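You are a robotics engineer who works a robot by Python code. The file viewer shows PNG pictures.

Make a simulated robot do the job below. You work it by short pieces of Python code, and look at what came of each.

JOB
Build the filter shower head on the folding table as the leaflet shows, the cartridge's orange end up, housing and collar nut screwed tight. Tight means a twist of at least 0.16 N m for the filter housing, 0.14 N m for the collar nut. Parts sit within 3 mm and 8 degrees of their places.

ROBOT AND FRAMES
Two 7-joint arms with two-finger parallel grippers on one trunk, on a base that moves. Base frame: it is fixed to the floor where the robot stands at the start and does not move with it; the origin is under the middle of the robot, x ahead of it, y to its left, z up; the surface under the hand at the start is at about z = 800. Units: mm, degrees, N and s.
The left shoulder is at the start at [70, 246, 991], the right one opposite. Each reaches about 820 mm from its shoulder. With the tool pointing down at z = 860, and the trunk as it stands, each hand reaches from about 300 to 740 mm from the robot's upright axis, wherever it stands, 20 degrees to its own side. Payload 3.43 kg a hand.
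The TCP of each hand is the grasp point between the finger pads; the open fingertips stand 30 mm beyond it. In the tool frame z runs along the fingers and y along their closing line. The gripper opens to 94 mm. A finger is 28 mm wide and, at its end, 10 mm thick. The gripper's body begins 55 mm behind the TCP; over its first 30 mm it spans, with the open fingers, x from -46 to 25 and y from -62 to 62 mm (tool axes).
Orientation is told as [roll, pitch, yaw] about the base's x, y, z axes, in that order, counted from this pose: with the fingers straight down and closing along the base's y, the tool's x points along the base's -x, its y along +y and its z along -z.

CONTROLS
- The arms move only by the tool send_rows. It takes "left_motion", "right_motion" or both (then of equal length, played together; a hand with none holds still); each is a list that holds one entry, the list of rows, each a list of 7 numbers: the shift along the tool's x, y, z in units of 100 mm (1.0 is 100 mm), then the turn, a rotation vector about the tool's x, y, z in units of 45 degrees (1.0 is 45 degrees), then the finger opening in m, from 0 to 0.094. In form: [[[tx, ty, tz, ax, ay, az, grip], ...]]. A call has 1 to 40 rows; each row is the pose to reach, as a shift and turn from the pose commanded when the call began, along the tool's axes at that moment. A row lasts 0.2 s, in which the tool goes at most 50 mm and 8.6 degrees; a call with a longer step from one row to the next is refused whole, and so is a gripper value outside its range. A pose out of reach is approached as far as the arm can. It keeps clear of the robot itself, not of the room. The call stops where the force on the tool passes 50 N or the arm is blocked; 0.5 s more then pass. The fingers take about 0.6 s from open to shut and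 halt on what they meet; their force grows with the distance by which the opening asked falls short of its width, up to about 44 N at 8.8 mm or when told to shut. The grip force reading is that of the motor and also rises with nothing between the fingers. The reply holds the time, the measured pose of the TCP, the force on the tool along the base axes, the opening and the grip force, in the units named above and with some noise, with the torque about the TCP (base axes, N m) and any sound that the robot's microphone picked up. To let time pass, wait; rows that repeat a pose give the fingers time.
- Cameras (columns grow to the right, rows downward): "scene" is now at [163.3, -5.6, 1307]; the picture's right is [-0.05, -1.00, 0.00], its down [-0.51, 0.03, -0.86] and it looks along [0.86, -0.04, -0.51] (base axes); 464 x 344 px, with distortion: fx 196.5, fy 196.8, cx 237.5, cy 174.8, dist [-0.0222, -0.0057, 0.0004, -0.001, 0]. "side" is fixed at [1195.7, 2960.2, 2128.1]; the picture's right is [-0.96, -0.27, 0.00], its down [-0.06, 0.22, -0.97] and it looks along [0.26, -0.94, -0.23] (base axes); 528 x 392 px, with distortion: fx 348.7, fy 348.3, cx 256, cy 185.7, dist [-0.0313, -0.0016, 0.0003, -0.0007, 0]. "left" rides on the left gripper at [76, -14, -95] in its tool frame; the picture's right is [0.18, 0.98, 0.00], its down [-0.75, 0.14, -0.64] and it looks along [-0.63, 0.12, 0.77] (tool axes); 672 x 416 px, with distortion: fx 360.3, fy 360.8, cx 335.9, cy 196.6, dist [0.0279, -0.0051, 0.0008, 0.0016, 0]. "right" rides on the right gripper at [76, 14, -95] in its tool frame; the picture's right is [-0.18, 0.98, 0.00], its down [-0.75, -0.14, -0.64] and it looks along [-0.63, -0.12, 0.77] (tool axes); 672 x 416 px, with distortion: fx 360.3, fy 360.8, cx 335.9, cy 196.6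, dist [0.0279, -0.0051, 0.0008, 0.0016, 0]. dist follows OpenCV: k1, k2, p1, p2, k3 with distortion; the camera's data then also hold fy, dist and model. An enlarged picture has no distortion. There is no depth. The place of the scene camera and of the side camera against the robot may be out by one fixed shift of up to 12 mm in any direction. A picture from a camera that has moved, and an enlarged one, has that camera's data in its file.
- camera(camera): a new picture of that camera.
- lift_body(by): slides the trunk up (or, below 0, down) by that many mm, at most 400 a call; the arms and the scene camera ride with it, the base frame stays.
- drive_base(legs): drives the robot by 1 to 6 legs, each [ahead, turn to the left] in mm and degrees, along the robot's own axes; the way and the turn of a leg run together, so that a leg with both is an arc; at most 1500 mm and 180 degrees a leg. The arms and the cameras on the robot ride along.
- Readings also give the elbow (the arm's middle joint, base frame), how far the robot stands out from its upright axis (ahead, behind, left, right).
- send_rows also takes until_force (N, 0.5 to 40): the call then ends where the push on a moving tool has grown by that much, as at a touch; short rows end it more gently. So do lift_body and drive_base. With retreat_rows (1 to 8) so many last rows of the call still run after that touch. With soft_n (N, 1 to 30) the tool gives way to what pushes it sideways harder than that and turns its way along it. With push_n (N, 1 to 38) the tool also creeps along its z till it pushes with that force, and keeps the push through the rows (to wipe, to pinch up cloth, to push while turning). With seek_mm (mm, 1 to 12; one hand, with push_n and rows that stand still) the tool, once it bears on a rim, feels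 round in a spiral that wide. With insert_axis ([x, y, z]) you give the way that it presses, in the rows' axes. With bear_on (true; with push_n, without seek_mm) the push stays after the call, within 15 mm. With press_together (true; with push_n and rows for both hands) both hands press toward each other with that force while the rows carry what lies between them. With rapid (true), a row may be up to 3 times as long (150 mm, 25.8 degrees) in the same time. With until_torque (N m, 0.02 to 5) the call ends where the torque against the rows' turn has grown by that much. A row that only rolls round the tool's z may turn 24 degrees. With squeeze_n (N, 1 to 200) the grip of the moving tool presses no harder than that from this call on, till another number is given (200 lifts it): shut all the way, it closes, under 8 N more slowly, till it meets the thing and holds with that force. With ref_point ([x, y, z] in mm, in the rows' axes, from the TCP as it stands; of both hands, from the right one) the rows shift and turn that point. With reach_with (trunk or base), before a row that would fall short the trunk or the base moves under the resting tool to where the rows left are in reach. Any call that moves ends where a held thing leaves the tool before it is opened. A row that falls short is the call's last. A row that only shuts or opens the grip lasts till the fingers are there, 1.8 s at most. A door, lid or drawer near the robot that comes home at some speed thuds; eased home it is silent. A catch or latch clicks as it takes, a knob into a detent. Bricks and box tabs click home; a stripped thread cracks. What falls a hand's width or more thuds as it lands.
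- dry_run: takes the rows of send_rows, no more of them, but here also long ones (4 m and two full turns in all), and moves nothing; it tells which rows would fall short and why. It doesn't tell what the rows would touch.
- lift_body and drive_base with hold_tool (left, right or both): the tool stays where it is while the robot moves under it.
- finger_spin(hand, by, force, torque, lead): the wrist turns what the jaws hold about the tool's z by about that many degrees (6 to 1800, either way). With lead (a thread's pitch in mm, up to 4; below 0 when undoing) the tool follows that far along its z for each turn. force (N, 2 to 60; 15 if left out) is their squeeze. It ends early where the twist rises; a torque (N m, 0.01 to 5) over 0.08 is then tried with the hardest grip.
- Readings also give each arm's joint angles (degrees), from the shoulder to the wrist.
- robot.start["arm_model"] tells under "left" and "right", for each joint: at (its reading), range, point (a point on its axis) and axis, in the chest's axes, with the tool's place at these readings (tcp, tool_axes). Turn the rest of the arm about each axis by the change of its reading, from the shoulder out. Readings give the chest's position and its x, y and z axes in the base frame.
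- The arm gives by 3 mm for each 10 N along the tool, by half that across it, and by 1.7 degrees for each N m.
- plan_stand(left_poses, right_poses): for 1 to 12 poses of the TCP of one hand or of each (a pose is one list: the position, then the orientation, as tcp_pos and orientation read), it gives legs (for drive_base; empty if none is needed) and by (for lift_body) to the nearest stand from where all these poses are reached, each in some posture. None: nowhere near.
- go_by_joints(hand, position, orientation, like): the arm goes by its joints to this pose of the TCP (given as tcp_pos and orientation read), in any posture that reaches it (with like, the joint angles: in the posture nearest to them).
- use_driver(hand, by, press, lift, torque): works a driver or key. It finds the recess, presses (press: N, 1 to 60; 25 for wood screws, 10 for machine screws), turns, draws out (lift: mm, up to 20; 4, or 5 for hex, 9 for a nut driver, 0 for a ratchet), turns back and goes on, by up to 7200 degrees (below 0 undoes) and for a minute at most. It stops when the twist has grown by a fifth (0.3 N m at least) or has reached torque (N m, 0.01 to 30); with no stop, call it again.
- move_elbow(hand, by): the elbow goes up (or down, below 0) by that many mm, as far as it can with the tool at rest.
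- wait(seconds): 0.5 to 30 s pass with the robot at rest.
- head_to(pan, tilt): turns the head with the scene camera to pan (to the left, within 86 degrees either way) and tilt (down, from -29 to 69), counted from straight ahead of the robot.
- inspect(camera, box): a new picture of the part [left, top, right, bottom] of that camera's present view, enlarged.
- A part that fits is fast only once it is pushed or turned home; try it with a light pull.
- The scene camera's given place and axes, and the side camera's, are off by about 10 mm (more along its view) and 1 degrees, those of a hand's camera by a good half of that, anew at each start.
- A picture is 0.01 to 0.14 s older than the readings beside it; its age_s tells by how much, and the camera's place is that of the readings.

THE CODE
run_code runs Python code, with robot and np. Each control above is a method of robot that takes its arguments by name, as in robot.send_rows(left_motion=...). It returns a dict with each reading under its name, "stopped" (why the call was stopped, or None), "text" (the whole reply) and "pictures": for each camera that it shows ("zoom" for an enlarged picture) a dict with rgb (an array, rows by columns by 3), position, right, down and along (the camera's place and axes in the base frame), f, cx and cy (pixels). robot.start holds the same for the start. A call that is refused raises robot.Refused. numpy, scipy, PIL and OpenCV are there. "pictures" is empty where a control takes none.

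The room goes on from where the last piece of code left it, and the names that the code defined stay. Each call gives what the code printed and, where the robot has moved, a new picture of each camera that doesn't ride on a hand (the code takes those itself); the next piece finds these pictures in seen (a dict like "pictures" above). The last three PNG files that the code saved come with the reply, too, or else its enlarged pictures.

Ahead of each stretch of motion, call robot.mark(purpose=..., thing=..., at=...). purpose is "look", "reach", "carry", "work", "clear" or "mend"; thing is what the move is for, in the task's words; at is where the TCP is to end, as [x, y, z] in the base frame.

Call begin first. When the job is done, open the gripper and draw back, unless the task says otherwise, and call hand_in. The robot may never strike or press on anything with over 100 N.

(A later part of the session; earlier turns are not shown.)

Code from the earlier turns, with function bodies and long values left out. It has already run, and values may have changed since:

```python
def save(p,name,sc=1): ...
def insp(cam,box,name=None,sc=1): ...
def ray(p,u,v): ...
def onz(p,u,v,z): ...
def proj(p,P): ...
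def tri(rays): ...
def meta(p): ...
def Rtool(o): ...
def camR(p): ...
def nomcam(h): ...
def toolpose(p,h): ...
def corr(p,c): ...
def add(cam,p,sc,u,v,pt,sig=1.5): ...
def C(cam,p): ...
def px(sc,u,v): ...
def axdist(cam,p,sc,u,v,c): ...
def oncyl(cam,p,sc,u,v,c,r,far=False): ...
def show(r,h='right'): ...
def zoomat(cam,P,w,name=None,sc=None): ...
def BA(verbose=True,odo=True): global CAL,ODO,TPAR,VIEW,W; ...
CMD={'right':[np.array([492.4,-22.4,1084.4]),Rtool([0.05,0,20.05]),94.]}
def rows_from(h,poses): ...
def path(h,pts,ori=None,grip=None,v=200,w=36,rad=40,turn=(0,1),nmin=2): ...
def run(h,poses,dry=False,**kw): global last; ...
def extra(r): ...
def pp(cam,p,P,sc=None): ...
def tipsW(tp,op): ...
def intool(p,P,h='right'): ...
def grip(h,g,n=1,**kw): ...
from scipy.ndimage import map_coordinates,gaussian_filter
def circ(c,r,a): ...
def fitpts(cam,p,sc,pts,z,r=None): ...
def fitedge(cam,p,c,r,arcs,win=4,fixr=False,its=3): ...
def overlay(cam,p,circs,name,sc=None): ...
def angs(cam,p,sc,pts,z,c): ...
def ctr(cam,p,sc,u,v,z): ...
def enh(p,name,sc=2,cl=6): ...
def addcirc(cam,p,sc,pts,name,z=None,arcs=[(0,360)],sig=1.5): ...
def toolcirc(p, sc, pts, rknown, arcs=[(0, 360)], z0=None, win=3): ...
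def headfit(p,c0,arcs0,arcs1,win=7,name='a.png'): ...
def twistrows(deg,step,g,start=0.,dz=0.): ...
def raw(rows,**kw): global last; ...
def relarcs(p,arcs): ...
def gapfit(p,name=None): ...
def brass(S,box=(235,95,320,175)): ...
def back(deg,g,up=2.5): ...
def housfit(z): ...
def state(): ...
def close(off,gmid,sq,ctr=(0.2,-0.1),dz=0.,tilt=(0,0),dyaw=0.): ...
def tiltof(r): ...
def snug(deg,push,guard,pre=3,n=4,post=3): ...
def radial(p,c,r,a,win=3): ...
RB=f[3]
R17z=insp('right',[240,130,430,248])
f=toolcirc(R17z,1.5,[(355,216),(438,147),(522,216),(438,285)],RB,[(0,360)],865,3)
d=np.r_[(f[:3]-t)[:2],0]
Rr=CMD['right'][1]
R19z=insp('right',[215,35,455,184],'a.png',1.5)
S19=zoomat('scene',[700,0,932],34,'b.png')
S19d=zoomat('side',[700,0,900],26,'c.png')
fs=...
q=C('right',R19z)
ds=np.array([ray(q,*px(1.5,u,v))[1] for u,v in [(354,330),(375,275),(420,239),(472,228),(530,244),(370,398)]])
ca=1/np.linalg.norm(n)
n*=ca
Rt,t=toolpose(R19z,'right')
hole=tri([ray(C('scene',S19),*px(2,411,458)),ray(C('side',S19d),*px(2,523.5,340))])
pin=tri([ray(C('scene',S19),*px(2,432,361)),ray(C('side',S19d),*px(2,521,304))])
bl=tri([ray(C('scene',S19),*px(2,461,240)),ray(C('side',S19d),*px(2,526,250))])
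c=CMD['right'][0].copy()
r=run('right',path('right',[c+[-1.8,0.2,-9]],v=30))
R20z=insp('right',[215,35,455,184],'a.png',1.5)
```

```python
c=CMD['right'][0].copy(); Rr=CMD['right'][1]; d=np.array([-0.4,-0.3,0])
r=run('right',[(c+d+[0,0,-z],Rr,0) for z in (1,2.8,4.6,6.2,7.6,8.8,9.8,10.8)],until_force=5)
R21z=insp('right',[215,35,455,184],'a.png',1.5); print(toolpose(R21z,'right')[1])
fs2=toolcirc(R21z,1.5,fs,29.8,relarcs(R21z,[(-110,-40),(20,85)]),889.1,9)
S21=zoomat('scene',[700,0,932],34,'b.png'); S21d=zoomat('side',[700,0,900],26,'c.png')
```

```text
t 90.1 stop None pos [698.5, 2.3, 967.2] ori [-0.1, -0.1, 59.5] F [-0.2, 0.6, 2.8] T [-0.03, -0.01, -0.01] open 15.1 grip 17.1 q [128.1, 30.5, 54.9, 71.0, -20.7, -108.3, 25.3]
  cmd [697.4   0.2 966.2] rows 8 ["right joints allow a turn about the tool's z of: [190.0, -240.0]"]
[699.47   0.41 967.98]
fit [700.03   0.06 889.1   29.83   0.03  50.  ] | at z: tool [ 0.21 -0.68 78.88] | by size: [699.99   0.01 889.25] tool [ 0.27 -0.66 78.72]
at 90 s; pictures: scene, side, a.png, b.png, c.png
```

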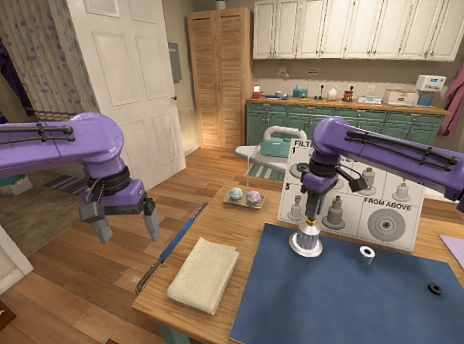

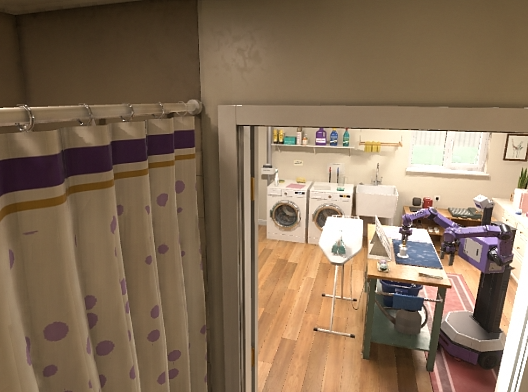

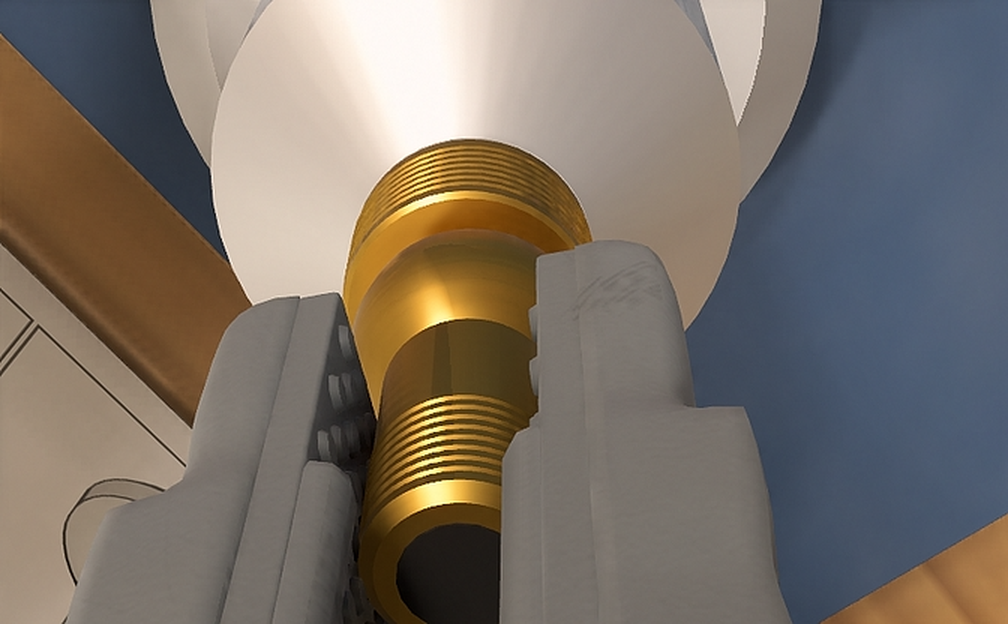

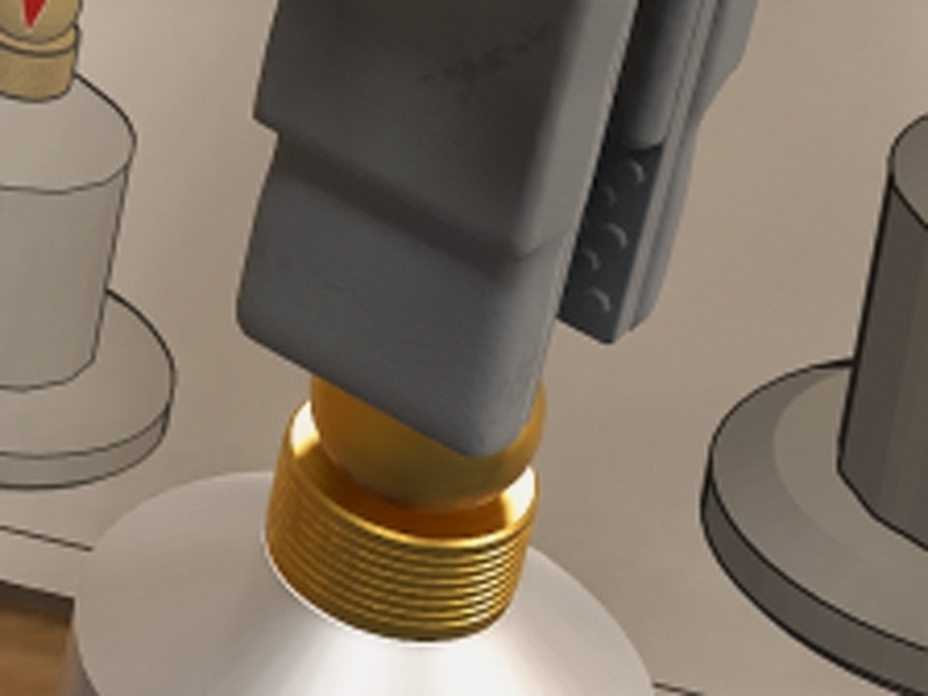

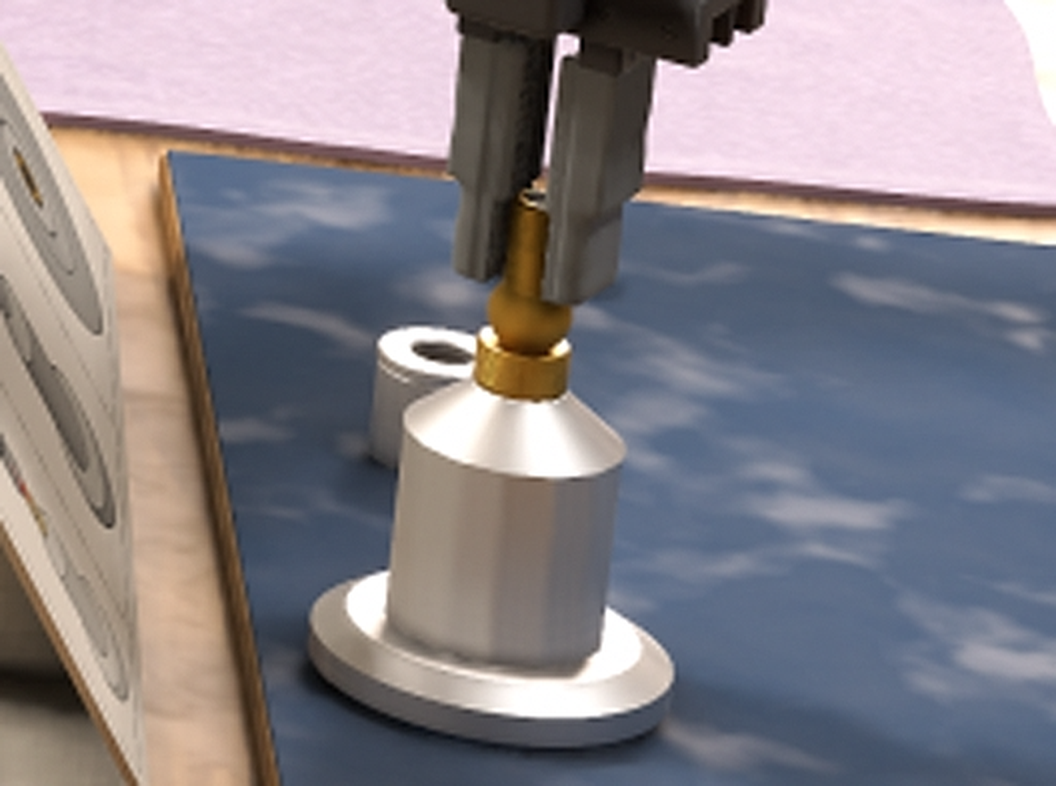

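```python
CMD['right']=[np.array([699.2,1.0,966.8]),Rtool([0,0,59.5]),0]
c=CMD['right'][0].copy(); b=W['nut']; Rr=CMD['right'][1]
ps=[(c,Rr,56)]*2+path('right',[[c[0],c[1],1025],[b[0],b[1],1005],[b[0],b[1],884]],ori=[0,0,123],grip=56,rad=[22,75],v=180,w=42,turn=(.08,.95))
print(np.array([p for p,_,_ in ps]))
rr=run('right',ps,dry=True)
if 'every row' in rr['text']:
    robot.mark(purpose='reach',thing='collar nut',at=[695,-162,847])
    r=run('right',ps)
    R22z=zoomat('right',W['nut']-[0,0,12],210,'a.png'); print(toolpose(R22z,'right')[1],pp('right',R22z,W['nut']))
    S22=zoomat('scene',[700,0,932],34,'b.png'); S22d=zoomat('side',[700,0,900],26,'c.png')
```

```text
[[ 699.2     1.    966.8 ]
 [ 699.2     1.    966.8 ]
 [ 699.2     1.    974.78]
 [ 699.2     1.    998.71]
 [ 698.79  -17.16 1022.58]
 [ 697.99  -52.01 1018.5 ]
 [ 697.2   -86.84 1014.22]
 [ 696.43 -120.57 1005.12]
 [ 695.82 -147.5   983.27]
 [ 695.53 -160.31  950.92]
 [ 695.49 -162.01  915.91]
 [ 695.49 -162.01  891.98]
 [ 695.49 -162.01  884.  ]]
13 every row is in reach
t 93.9 stop None pos [696.2, -161.8, 884.2] ori [0.0, 0.1, 123.3] F [0.3, -1.3, 0.6] T [0.01, 0.01, -0.05] open 56.2 grip 0.1 q [118.5, 62.6, 65.3, 90.1, -41.4, -111.0, -42.4]
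  cmd [ 695.49 -162.01  884.  ] rows 13 ["right joints allow a turn about the tool's z of: [290.0, -140.0]"]
[ 696.01 -162.43  883.42] [[500.57 379.44]]
at 94 s; pictures: scene, side, a.png, b.png, c.png
```

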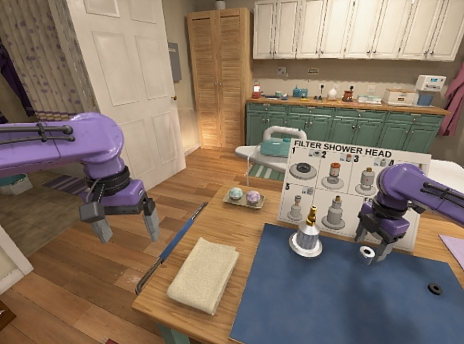

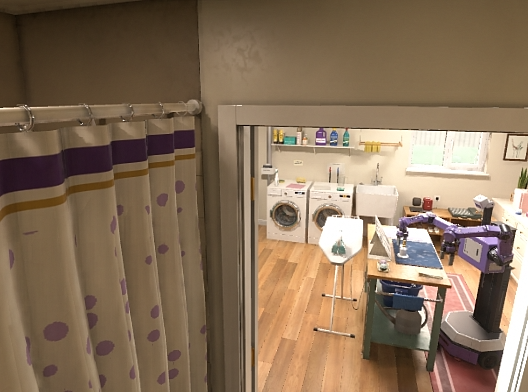

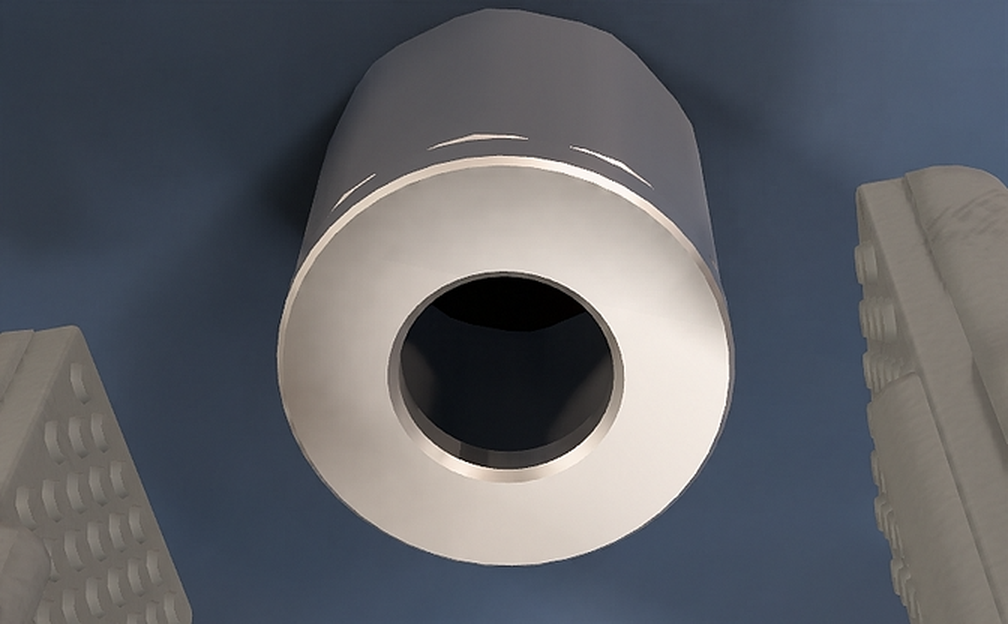

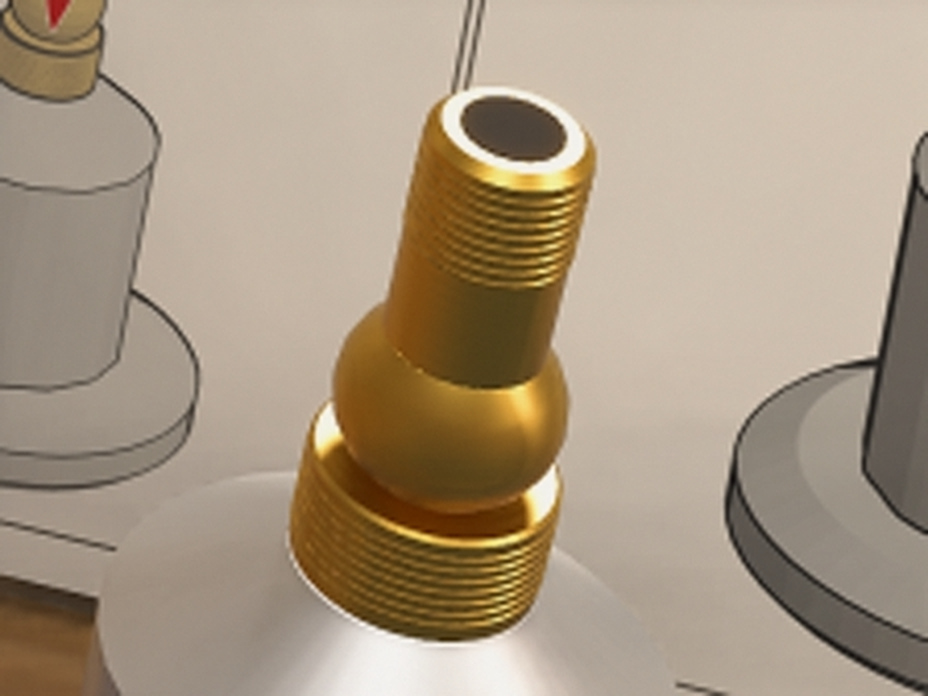

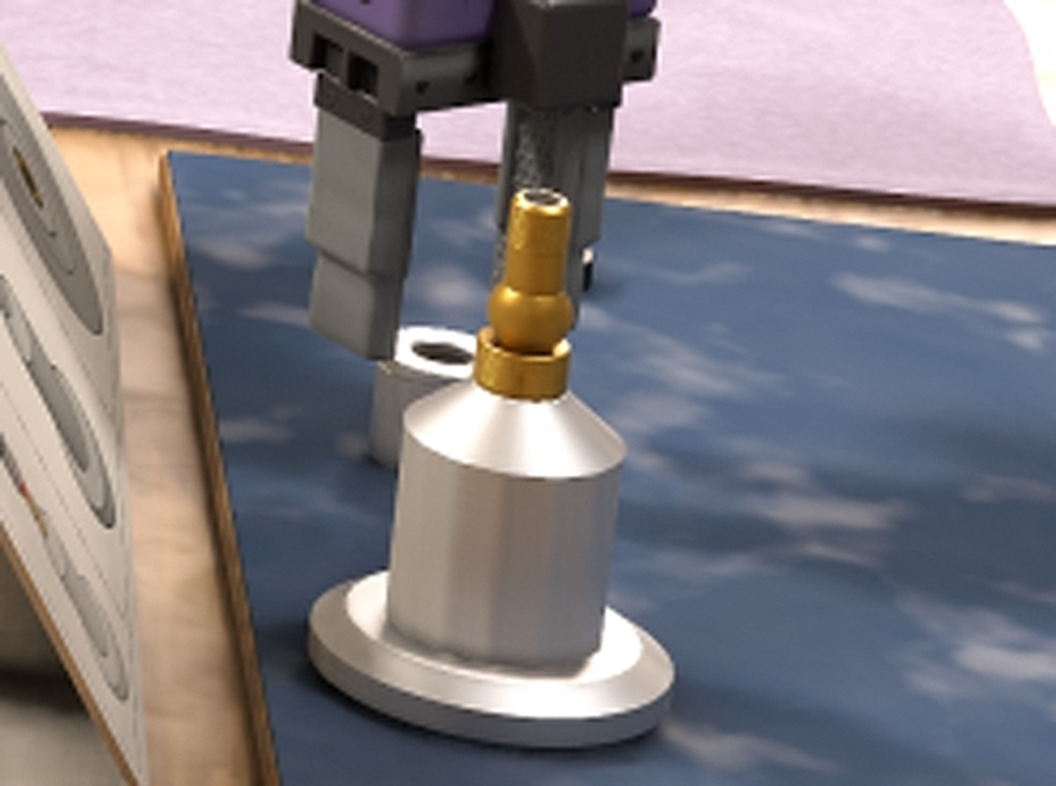

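```python
print('stem top',tri([ray(C('scene',S22),*px(2,513,128)),ray(C('side',S22d),*px(2,542,198))]),'ball',tri([ray(C('scene',S22),*px(2,450,398)),ray(C('side',S22d),*px(2,531,311))]))
f=toolcirc(R22z,1.5,[(388,376),(505,271),(625,376),(505,484)],9.7,[(0,360)],845.7,2); RN1=f[3]
g=toolcirc(R22z,1.5,[(283,370),(505,166),(729,370),(505,565)],18.2,[(0,360)],845.7,2); RN2=g[3]
print(angs('right',R22z,1.5,[(375,62),(487,9),(612,34),(694,128)],810.5,f[:3]))
Rt,t=toolpose(R22z,'right'); c=CMD['right'][0].copy()
r=run('right',path('right',[c+np.r_[(f[:3]-t)[:2],-37]],v=100))
def nutfit(z,name='a.png',guess=None):
    p=insp('right',[215,90,455,239]); Rt,t=toolpose(p,'right'); q=C('right',p)
    best=None
    im=gaussian_filter(np.sqrt(np.array(p['rgb'],float)),(1.2,1.2,0)); G=np.sqrt(sum((d**2).sum(2) for d in np.gradient(im,axis=(0,1))))
    a=np.arange(0,360,4.)
    for dz in np.arange(-3,3.1,1):
      for dx in np.arange(-4,4.01,.25):
        for dy in np.arange(-4,4.01,.25):
            cc=[t[0]+dx,t[1]+dy,z+dz]; U=proj(q,np.r_[circ(cc,RN1,a),circ(cc,RN2,a)]); s=np.sqrt(map_coordinates(G,[U[:,1],U[:,0]],order=1)).sum()
            if best is None or s>best[0]: best=(s,cc)
    f=fitedge('right',p,best[1],RN1,relarcs(p,[(-130,130)]),2); g=fitedge('right',p,best[1],RN2,relarcs(p,[(-70,50),(120,240)]),2)
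    out=[Rt.T@(q['position']+(x[:3]-q['position'])*R/x[3]-t) for x,R in ((f,RN1),(g,RN2))]
    atz=Rt.T@(onz(q,*proj(q,g[:3])[0],z)-t)
    print('tcp',t,'by size',out,'at z',atz,f[3:],g[3:]); overlay('right',p,[f,g],name); return (out[0]+out[1]+atz)/3
off=nutfit(845.7); print(off)
```

```text
stem top (array([698.21,   1.54, 962.29]), [0.22781407952945337, 0.2278140795295815]) ball (array([697.85,   1.53, 927.2 ]), [0.268385556364466, 0.26838555636433203])
fit [ 695.06 -162.01  845.7     9.6     0.    180.  ] | at z: tool [-0.85  0.51 37.72] | by size: [ 694.82 -161.35  844.42] tool [-1.53  0.35 39.  ]
fit [ 695.05 -161.99  845.7    18.06    0.02  163.  ] | at z: tool [-0.87  0.51 37.72] | by size: [ 694.87 -161.49  844.75] tool [-1.38  0.38 38.67]
[(335.4, 18.3), (299.1, 18.3), (262.5, 18.4), (225.6, 18.6)]
t 95.4 stop None pos [695.6, -159.7, 847.2] ori [0.0, 0.1, 123.3] F [0.2, 0.2, -0.1] T [-0.02, 0.0, -0.01] open 56.2 grip 0.1 q [113.7, 63.7, 66.1, 91.6, -46.4, -105.8, -44.1]
  cmd [ 694.54 -161.59  847.  ] rows 5 ["right joints allow a turn about the tool's z of: [290.0, -130.0]"]
tcp [ 694.88 -161.92  847.57] by size [array([0.72, 0.37, 0.61]), array([0.66, 0.36, 0.68])] at z [-0.23  0.14  1.87] [  9.63   0.01 105.  ] [ 18.1    0.02 121.  ]
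[0.39 0.29 1.05]
at 95 s; pictures: scene, side, a.png
```

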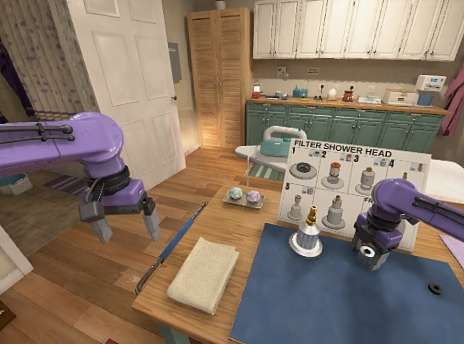

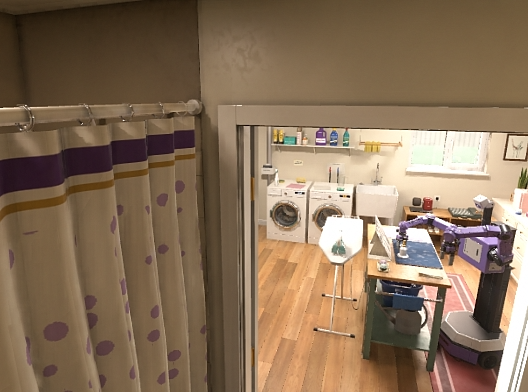

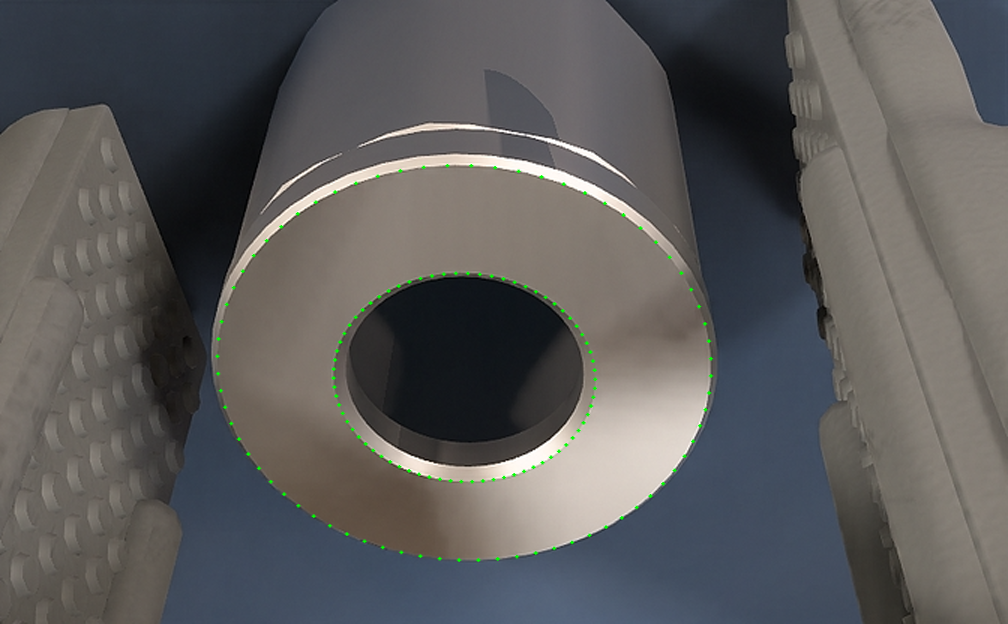

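```python
c=CMD['right'][0].copy(); Rr=Rtool([0,0,119.5]); d=Rr@np.array([0.1,0.35,0])
r=run('right',[(c+d,Rr,44)]+[(c+d,Rr,0)]*4,squeeze_n=30)
off=nutfit(845.7,'b.png'); print(off)
assert 33<r['right_opening']<40 and np.hypot(off[0],off[1])<1.5
c=CMD['right'][0].copy()
robot.mark(purpose='carry',thing='collar nut',at=[699,0,950])
ps=path('right',[[c[0],c[1],1035],[698.5,0.3,1035],[698.5,0.3,1005]],rad=[85,25],v=180); print(np.array([p for p,_,_ in ps]))
r=run('right',ps)
R23z=insp('right',[215,35,455,184],'a.png',1.5); print(toolpose(R23z,'right')[1])
S23=zoomat('scene',[700,0,955],44,'b.png'); S23d=zoomat('side',[700,0,930],26,'c.png')
```

```text
t 97.0 stop None pos [695.7, -159.9, 846.8] ori [0.1, 0.0, 119.7] F [-0.8, -0.1, 0.3] T [-0.01, 0.0, 0.01] open 36.1 grip 26.6 q [114.2, 63.5, 65.4, 91.5, -46.2, -105.5, -40.8]
  cmd [ 694.28 -161.85  847.  ] rows 5 ["right joints allow a turn about the tool's z of: [290.0, -140.0]"]
tcp [ 695.94 -161.76  846.1 ] by size [array([ 0.57, -0.1 ,  0.16]), array([ 0.52, -0.11,  0.22])] at z [ 0.38 -0.14  0.4 ] [  9.63   0.   110.  ] [ 18.1    0.02 118.  ]
[ 0.49 -0.12  0.26]
[[ 694.28 -161.85  854.86]
 [ 694.28 -161.85  878.43]
 [ 694.28 -161.85  913.  ]
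 [ 694.28 -161.85  947.57]
 [ 694.38 -158.26  981.86]
 [ 694.78 -142.74 1012.35]
 [ 695.53 -113.79 1030.4 ]
 [ 696.42  -79.68 1035.  ]
 [ 697.32  -45.12 1035.  ]
 [ 698.21  -10.96 1032.25]
 [ 698.5     0.19 1012.85]
 [ 698.5     0.3  1005.  ]]
t 100.0 stop None pos [698.5, 2.2, 1005.4] ori [0.0, 0.0, 119.7] F [-0.5, -0.7, -0.7] T [0.01, 0.01, -0.02] open 36.1 grip 26.2 q [123.2, 31.7, 68.7, 66.6, -21.1, -122.5, -25.6]
  cmd [ 698.5    0.3 1005. ] rows 12 ["right joints allow a turn about the tool's z of: [250.0, -180.0]"]
[ 698.44    1.38 1006.78]
at 100 s; pictures: scene, side, a.png, b.png, c.png
```

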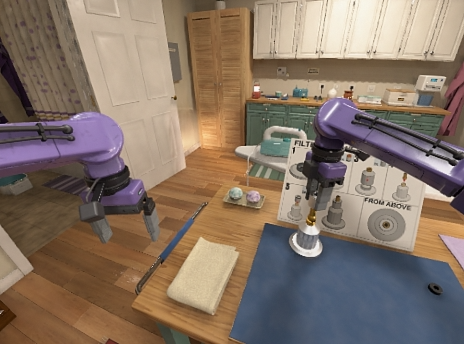

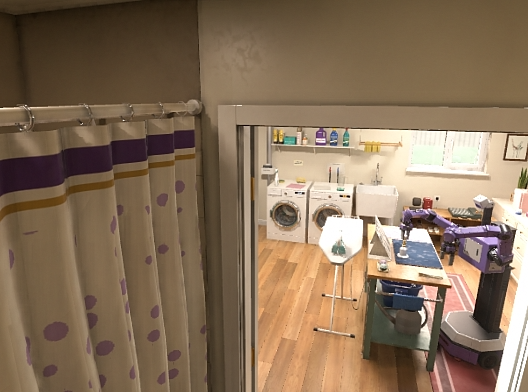

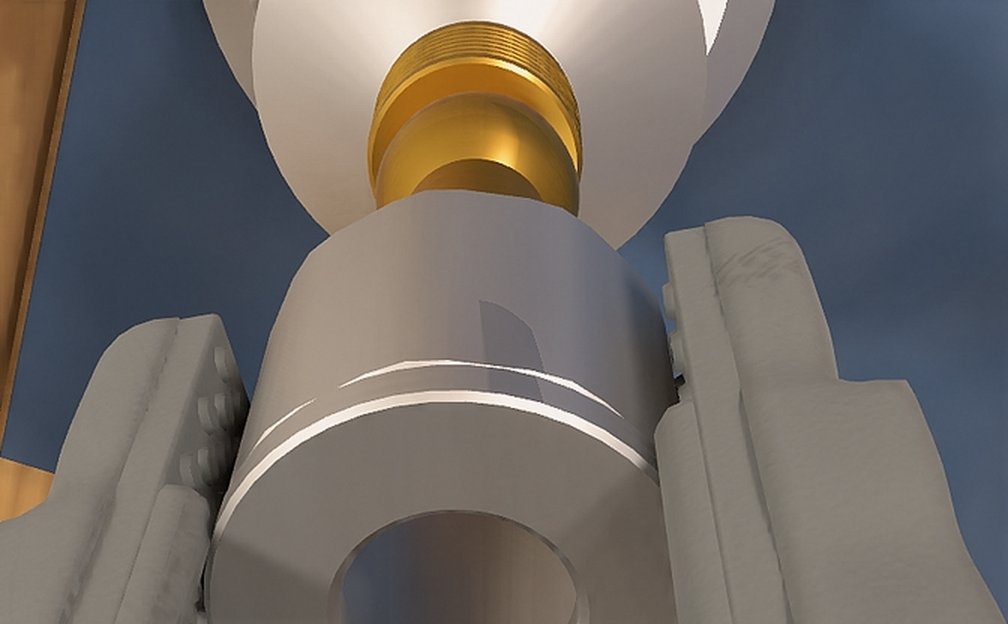

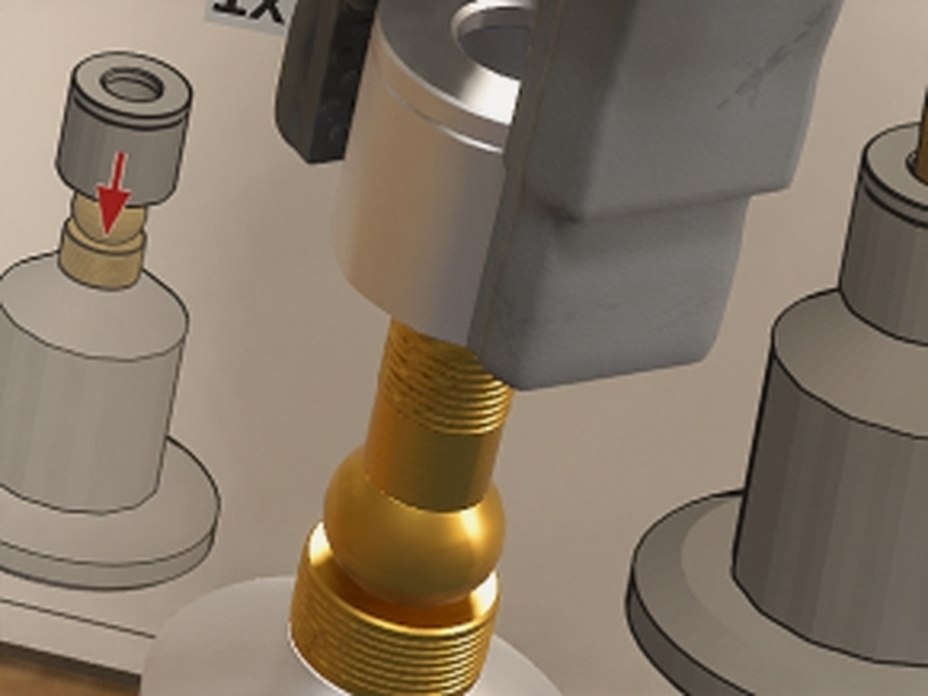

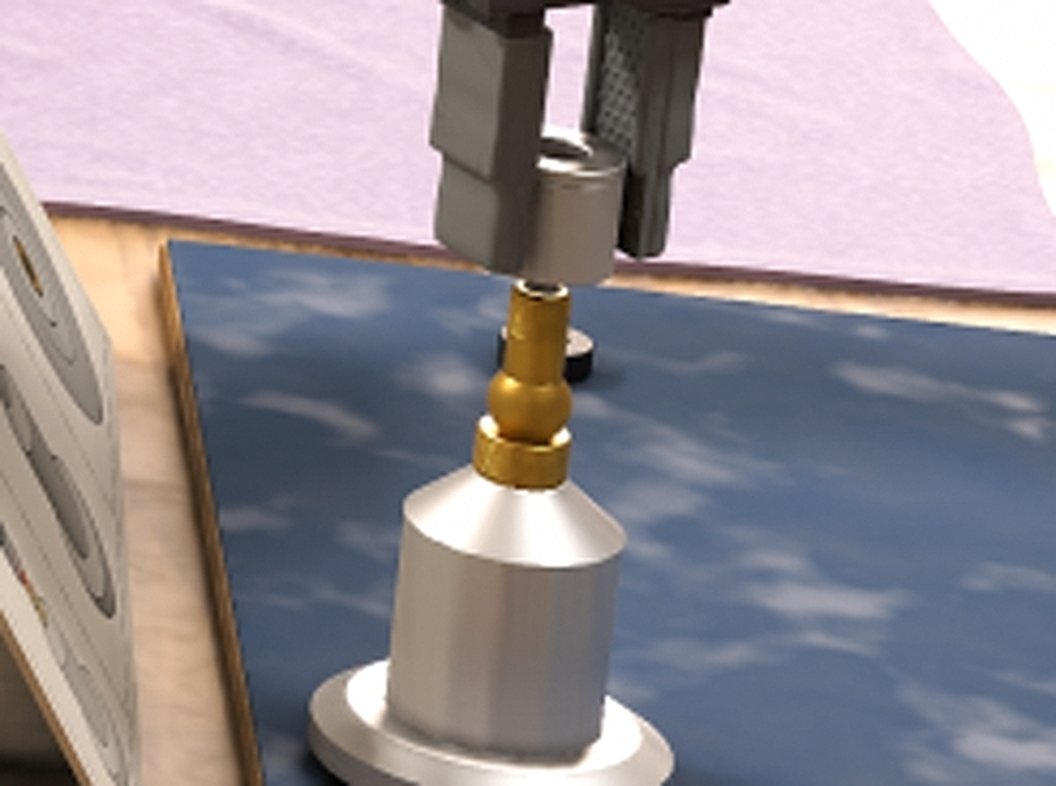

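```python
fs=toolcirc(R23z,1.5,[(252,60),(260,0),(325,230),(707,70),(697,0),(620,247)],29.85,relarcs(R23z,[(-140,-85),(60,125)]),889.3,3)
Rt,t=toolpose(R23z,'right'); d=(fs[:3]+[-0.5,0.15,0]-(t+Rt@np.array([0.45,-0.12,0])))[:2]; print(d); assert np.linalg.norm(d)<4
c=CMD['right'][0].copy()
r=run('right',path('right',[c+np.r_[d,-10],c+np.r_[d,-36.5]],v=50,rad=5))
R24z=insp('right',[215,90,455,239],'a.png',1.5); print(toolpose(R24z,'right')[1])
R24y=insp('right',[215,0,455,149])
fs=toolcirc(R24y,1.5,fs,29.85,relarcs(R24y,[(-100,-30),(10,75)]),889.3,7); overlay('right',R24y,[fs],'b.png')
S24=zoomat('scene',[700,0,945],44,'c.png')
```

```text
fit [699.8    2.18 889.3   30.08   0.02  59.  ] | at z: tool [  0.04  -1.18 117.49] | by size: [699.93   1.68 890.84] tool [  0.53  -1.04 115.95]
[0.54 1.28]
t 101.6 stop None pos [699.5, 3.4, 966.6] ori [0.0, -0.1, 119.7] F [0.2, -0.3, 0.0] T [-0.02, -0.03, 0.01] open 36.1 grip 26.5 q [120.5, 33.6, 68.0, 70.8, -26.4, -116.1, -27.6]
  cmd [699.04   1.58 968.5 ] rows 6 ["right joints allow a turn about the tool's z of: [250.0, -180.0]"]
[698.6    2.69 967.33]
fit [699.39   1.12 889.3   29.19   0.06  52.  ] | at z: tool [ 1.8  -0.01 78.03] | by size: [698.99   2.57 885.58] tool [ 0.35 -0.39 81.75]
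at 102 s; pictures: scene, side, a.png, b.png, c.png
```

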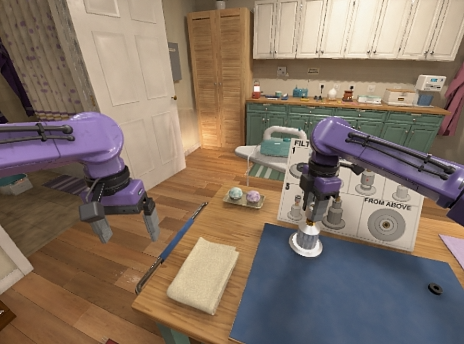

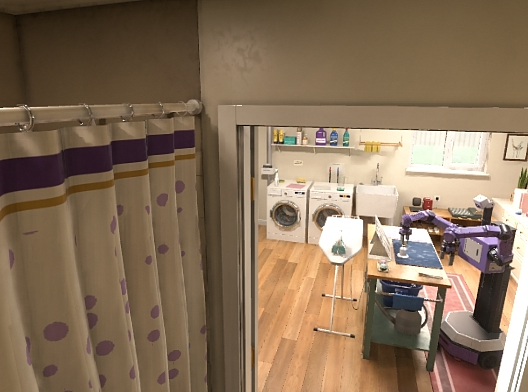

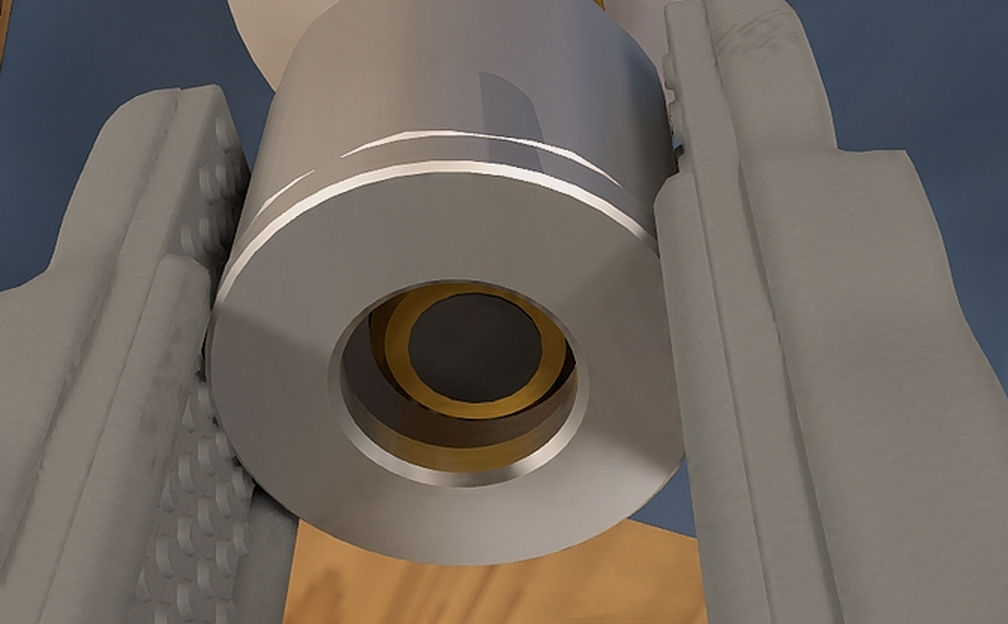

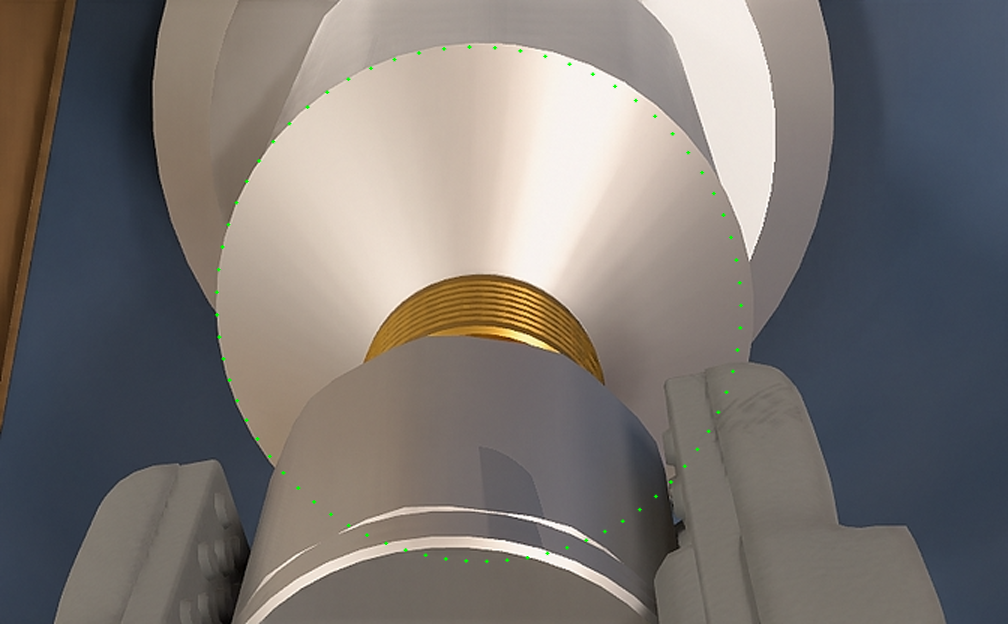

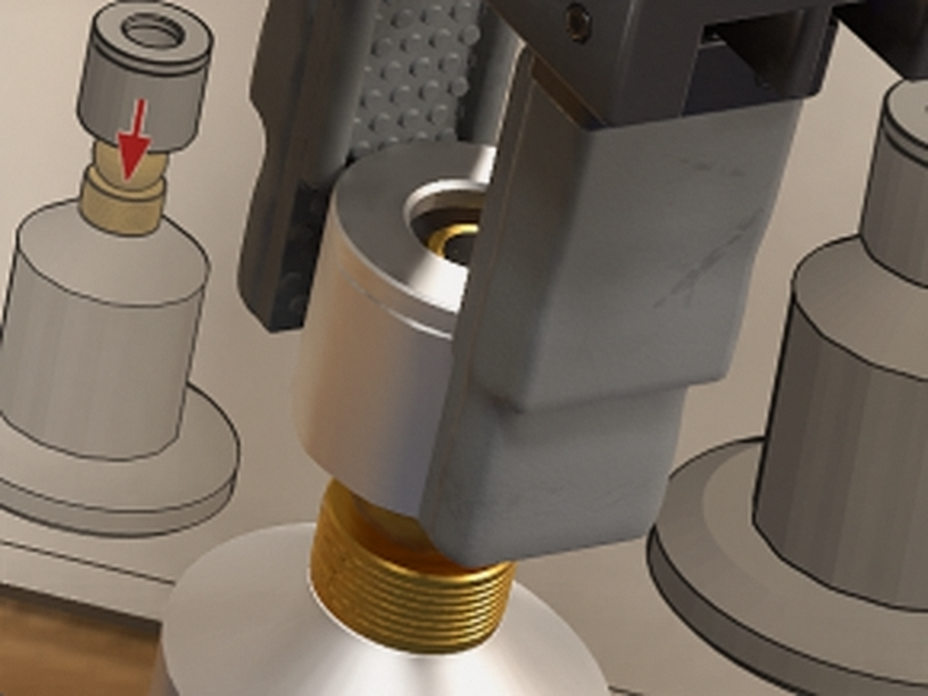

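```python
f=toolcirc(R24z,1.5,[(409,347),(475,293),(542,347),(475,402)],5.12,[(0,360)],962.0,2)
fs=toolcirc(R24y,1.5,[(217,300),(280,135),(480,42),(690,140),(753,300),(272,465)],29.85,relarcs(R24y,[(-120,-30),(10,75)]),889.3,2)
fn=toolcirc(R24z,1.5,[(328,382),(458,279),(590,382),(458,488)],9.62,relarcs(R24z,[(-130,130)]),967.0,2)
overlay('right',R24z,[f,fn],'a.png')
```

```text
fit [697.87   2.02 962.     5.16   0.03 180.  ] | at z: tool [0.23 0.97 5.33] | by size: [698.     1.57 962.64] tool [0.69 1.08 4.69]
fit [698.62   1.29 889.3   29.95   0.03  75.  ] | at z: tool [ 1.27  0.58 78.03] | by size: [698.68   1.08 889.85] tool [ 1.49  0.63 77.48]
fit [698.94   2.36 967.     9.62   0.   128.  ] | at z: tool [ 0.46 -0.13  0.33] | by size: [698.94   2.35 967.02] tool [ 0.47 -0.12  0.31]
at 102 s; pictures: a.png
```

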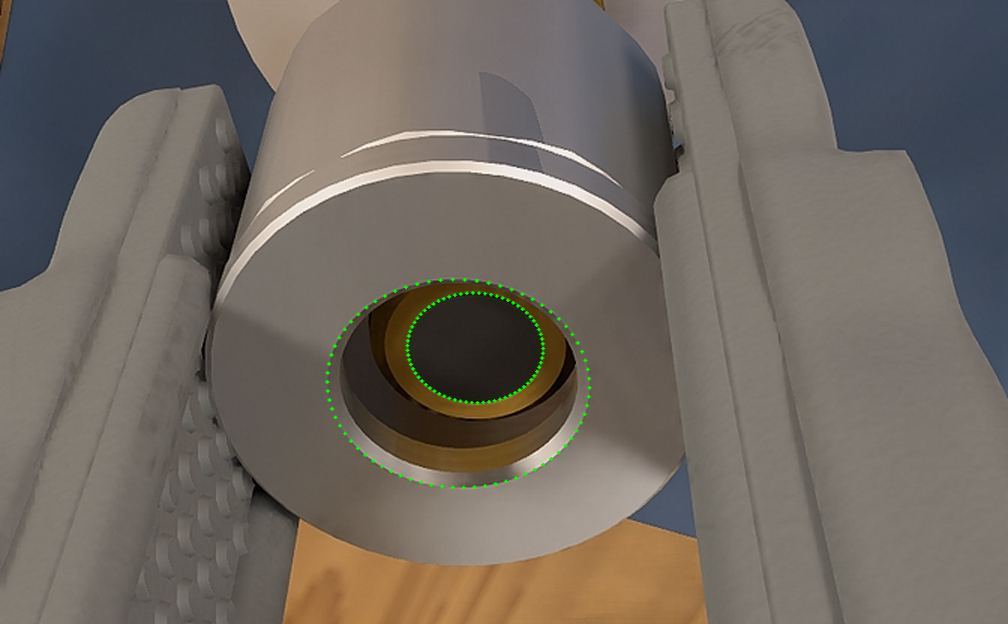

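```python
c=CMD['right'][0].copy(); Rr=CMD['right'][1]; d=Rr@np.array([0.45,0.9,0])
r=run('right',[(c+d+[0,0,-z],Rr,0) for z in (0.3,1.5,3.5,6,8.5,11,13,14.8,16.4,18,19.5,21,22.5,24)],until_force=5)
def look(a='a.png'):
    pz=insp('right',[215,90,455,239],a,1.5); print(toolpose(pz,'right')[1])
    py=insp('right',[205,0,465,161]); Rt,t=toolpose(py,'right')
    fs=toolcirc(py,1.5,t[:2],29.85,relarcs(py,[(-95,-30),(10,70)]),889.6,9)
    zoomat('scene',[700,0,935],44,'b.png'); zoomat('side',[700,0,900],26,'c.png'); return pz,py
R25z,R25y=look()
```

```text
t 105.0 stop stopped in row 14 (right hand): the force on the tool changed by as much as was asked; the commanded pose now lies on the row's line, as far along as the tool got pos [699.0, 1.6, 947.5] ori [0.0, 0.0, 119.7] F [0.0, 0.5, 0.7] T [-0.04, -0.01, 0.01] open 36.1 grip 26.7 q [119.5, 34.7, 67.2, 73.0, -28.7, -113.1, -28.4]
  cmd [699.    1.6 947.5] rows 14 ["right joints allow a turn about the tool's z of: [250.0, -180.0]", "stopped in row 14 (right hand): the force on the tool changed by as much as was asked; the commanded pose now lies on the row's line, as far along as the tool got"]
[698.39   1.35 948.67]
fit [698.84   0.95 889.6   29.93   0.02  61.  ] | at z: tool [ 0.55 -0.2  59.07] | by size: [698.89   0.77 890.  ] tool [ 0.73 -0.15 58.67]
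at 105 s; pictures: scene, side, a.png, b.png, c.png
```

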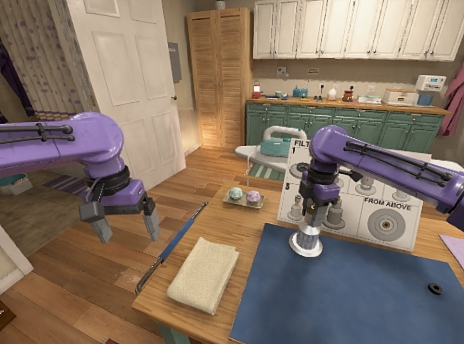

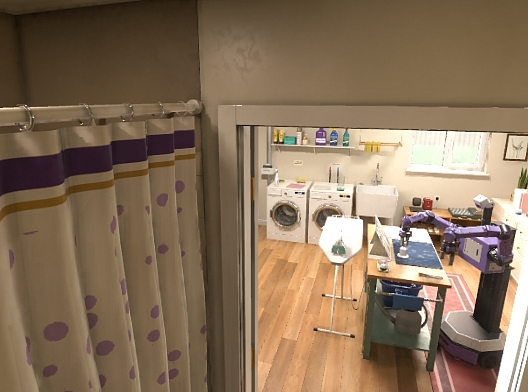

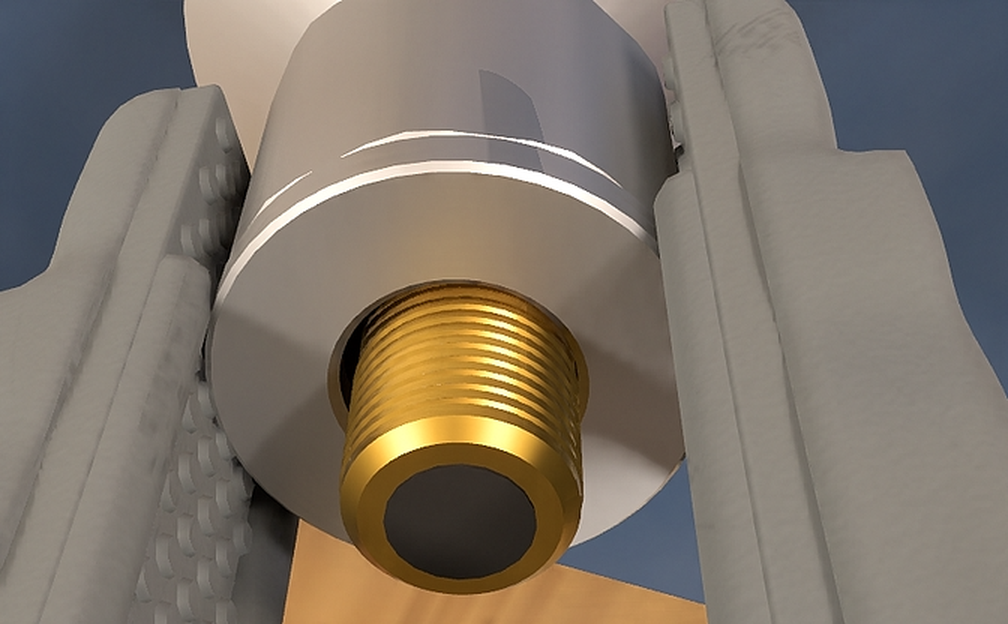

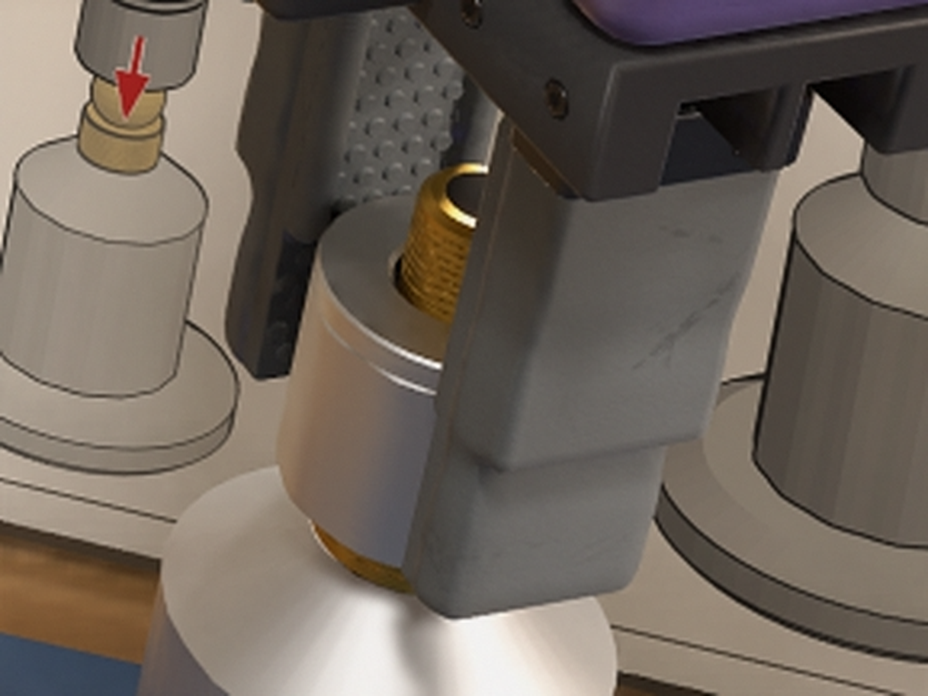

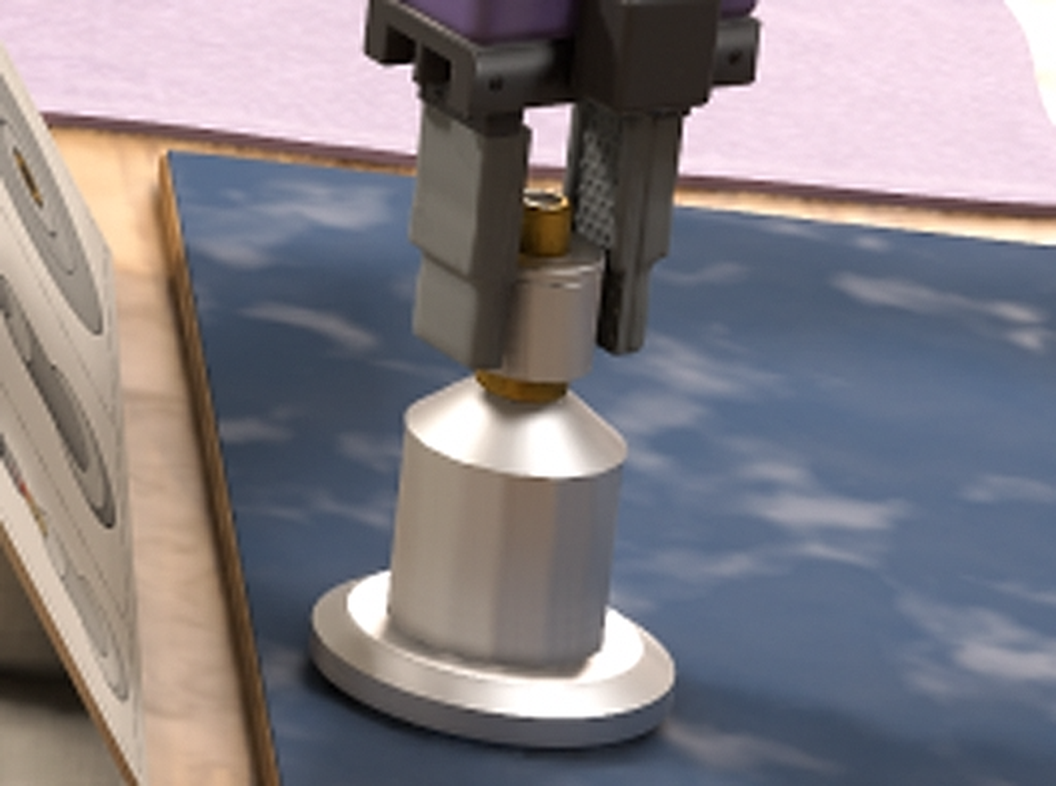

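```python
robot.mark(purpose='work',thing='collar nut',at=[699,1,941])
r=raw(twistrows(180,15,0),push_n=8,until_torque=0.14)
R26z,R26y=look()
```

```text
t 108.2 stop None pos [698.3, 0.2, 946.9] ori [0.2, -0.3, -60.3] F [2.2, -2.2, 7.3] T [-0.02, 0.11, 0.04] open 36.1 grip 26.5 q [142.9, 10.0, 16.2, 73.3, 6.5, -86.5, 118.4]
  rows 14 ["right joints allow a turn about the tool's z of: [70.0, -360.0]"]
[698.4    1.38 947.81]
fit [698.18   1.71 889.6   29.92   0.02  60.  ] | at z: tool [ 0.59 -0.21 58.2 ] | by size: [698.13   1.87 889.95] tool [ 0.75 -0.17 57.86]
at 108 s; pictures: scene, side, a.png, b.png, c.png
```

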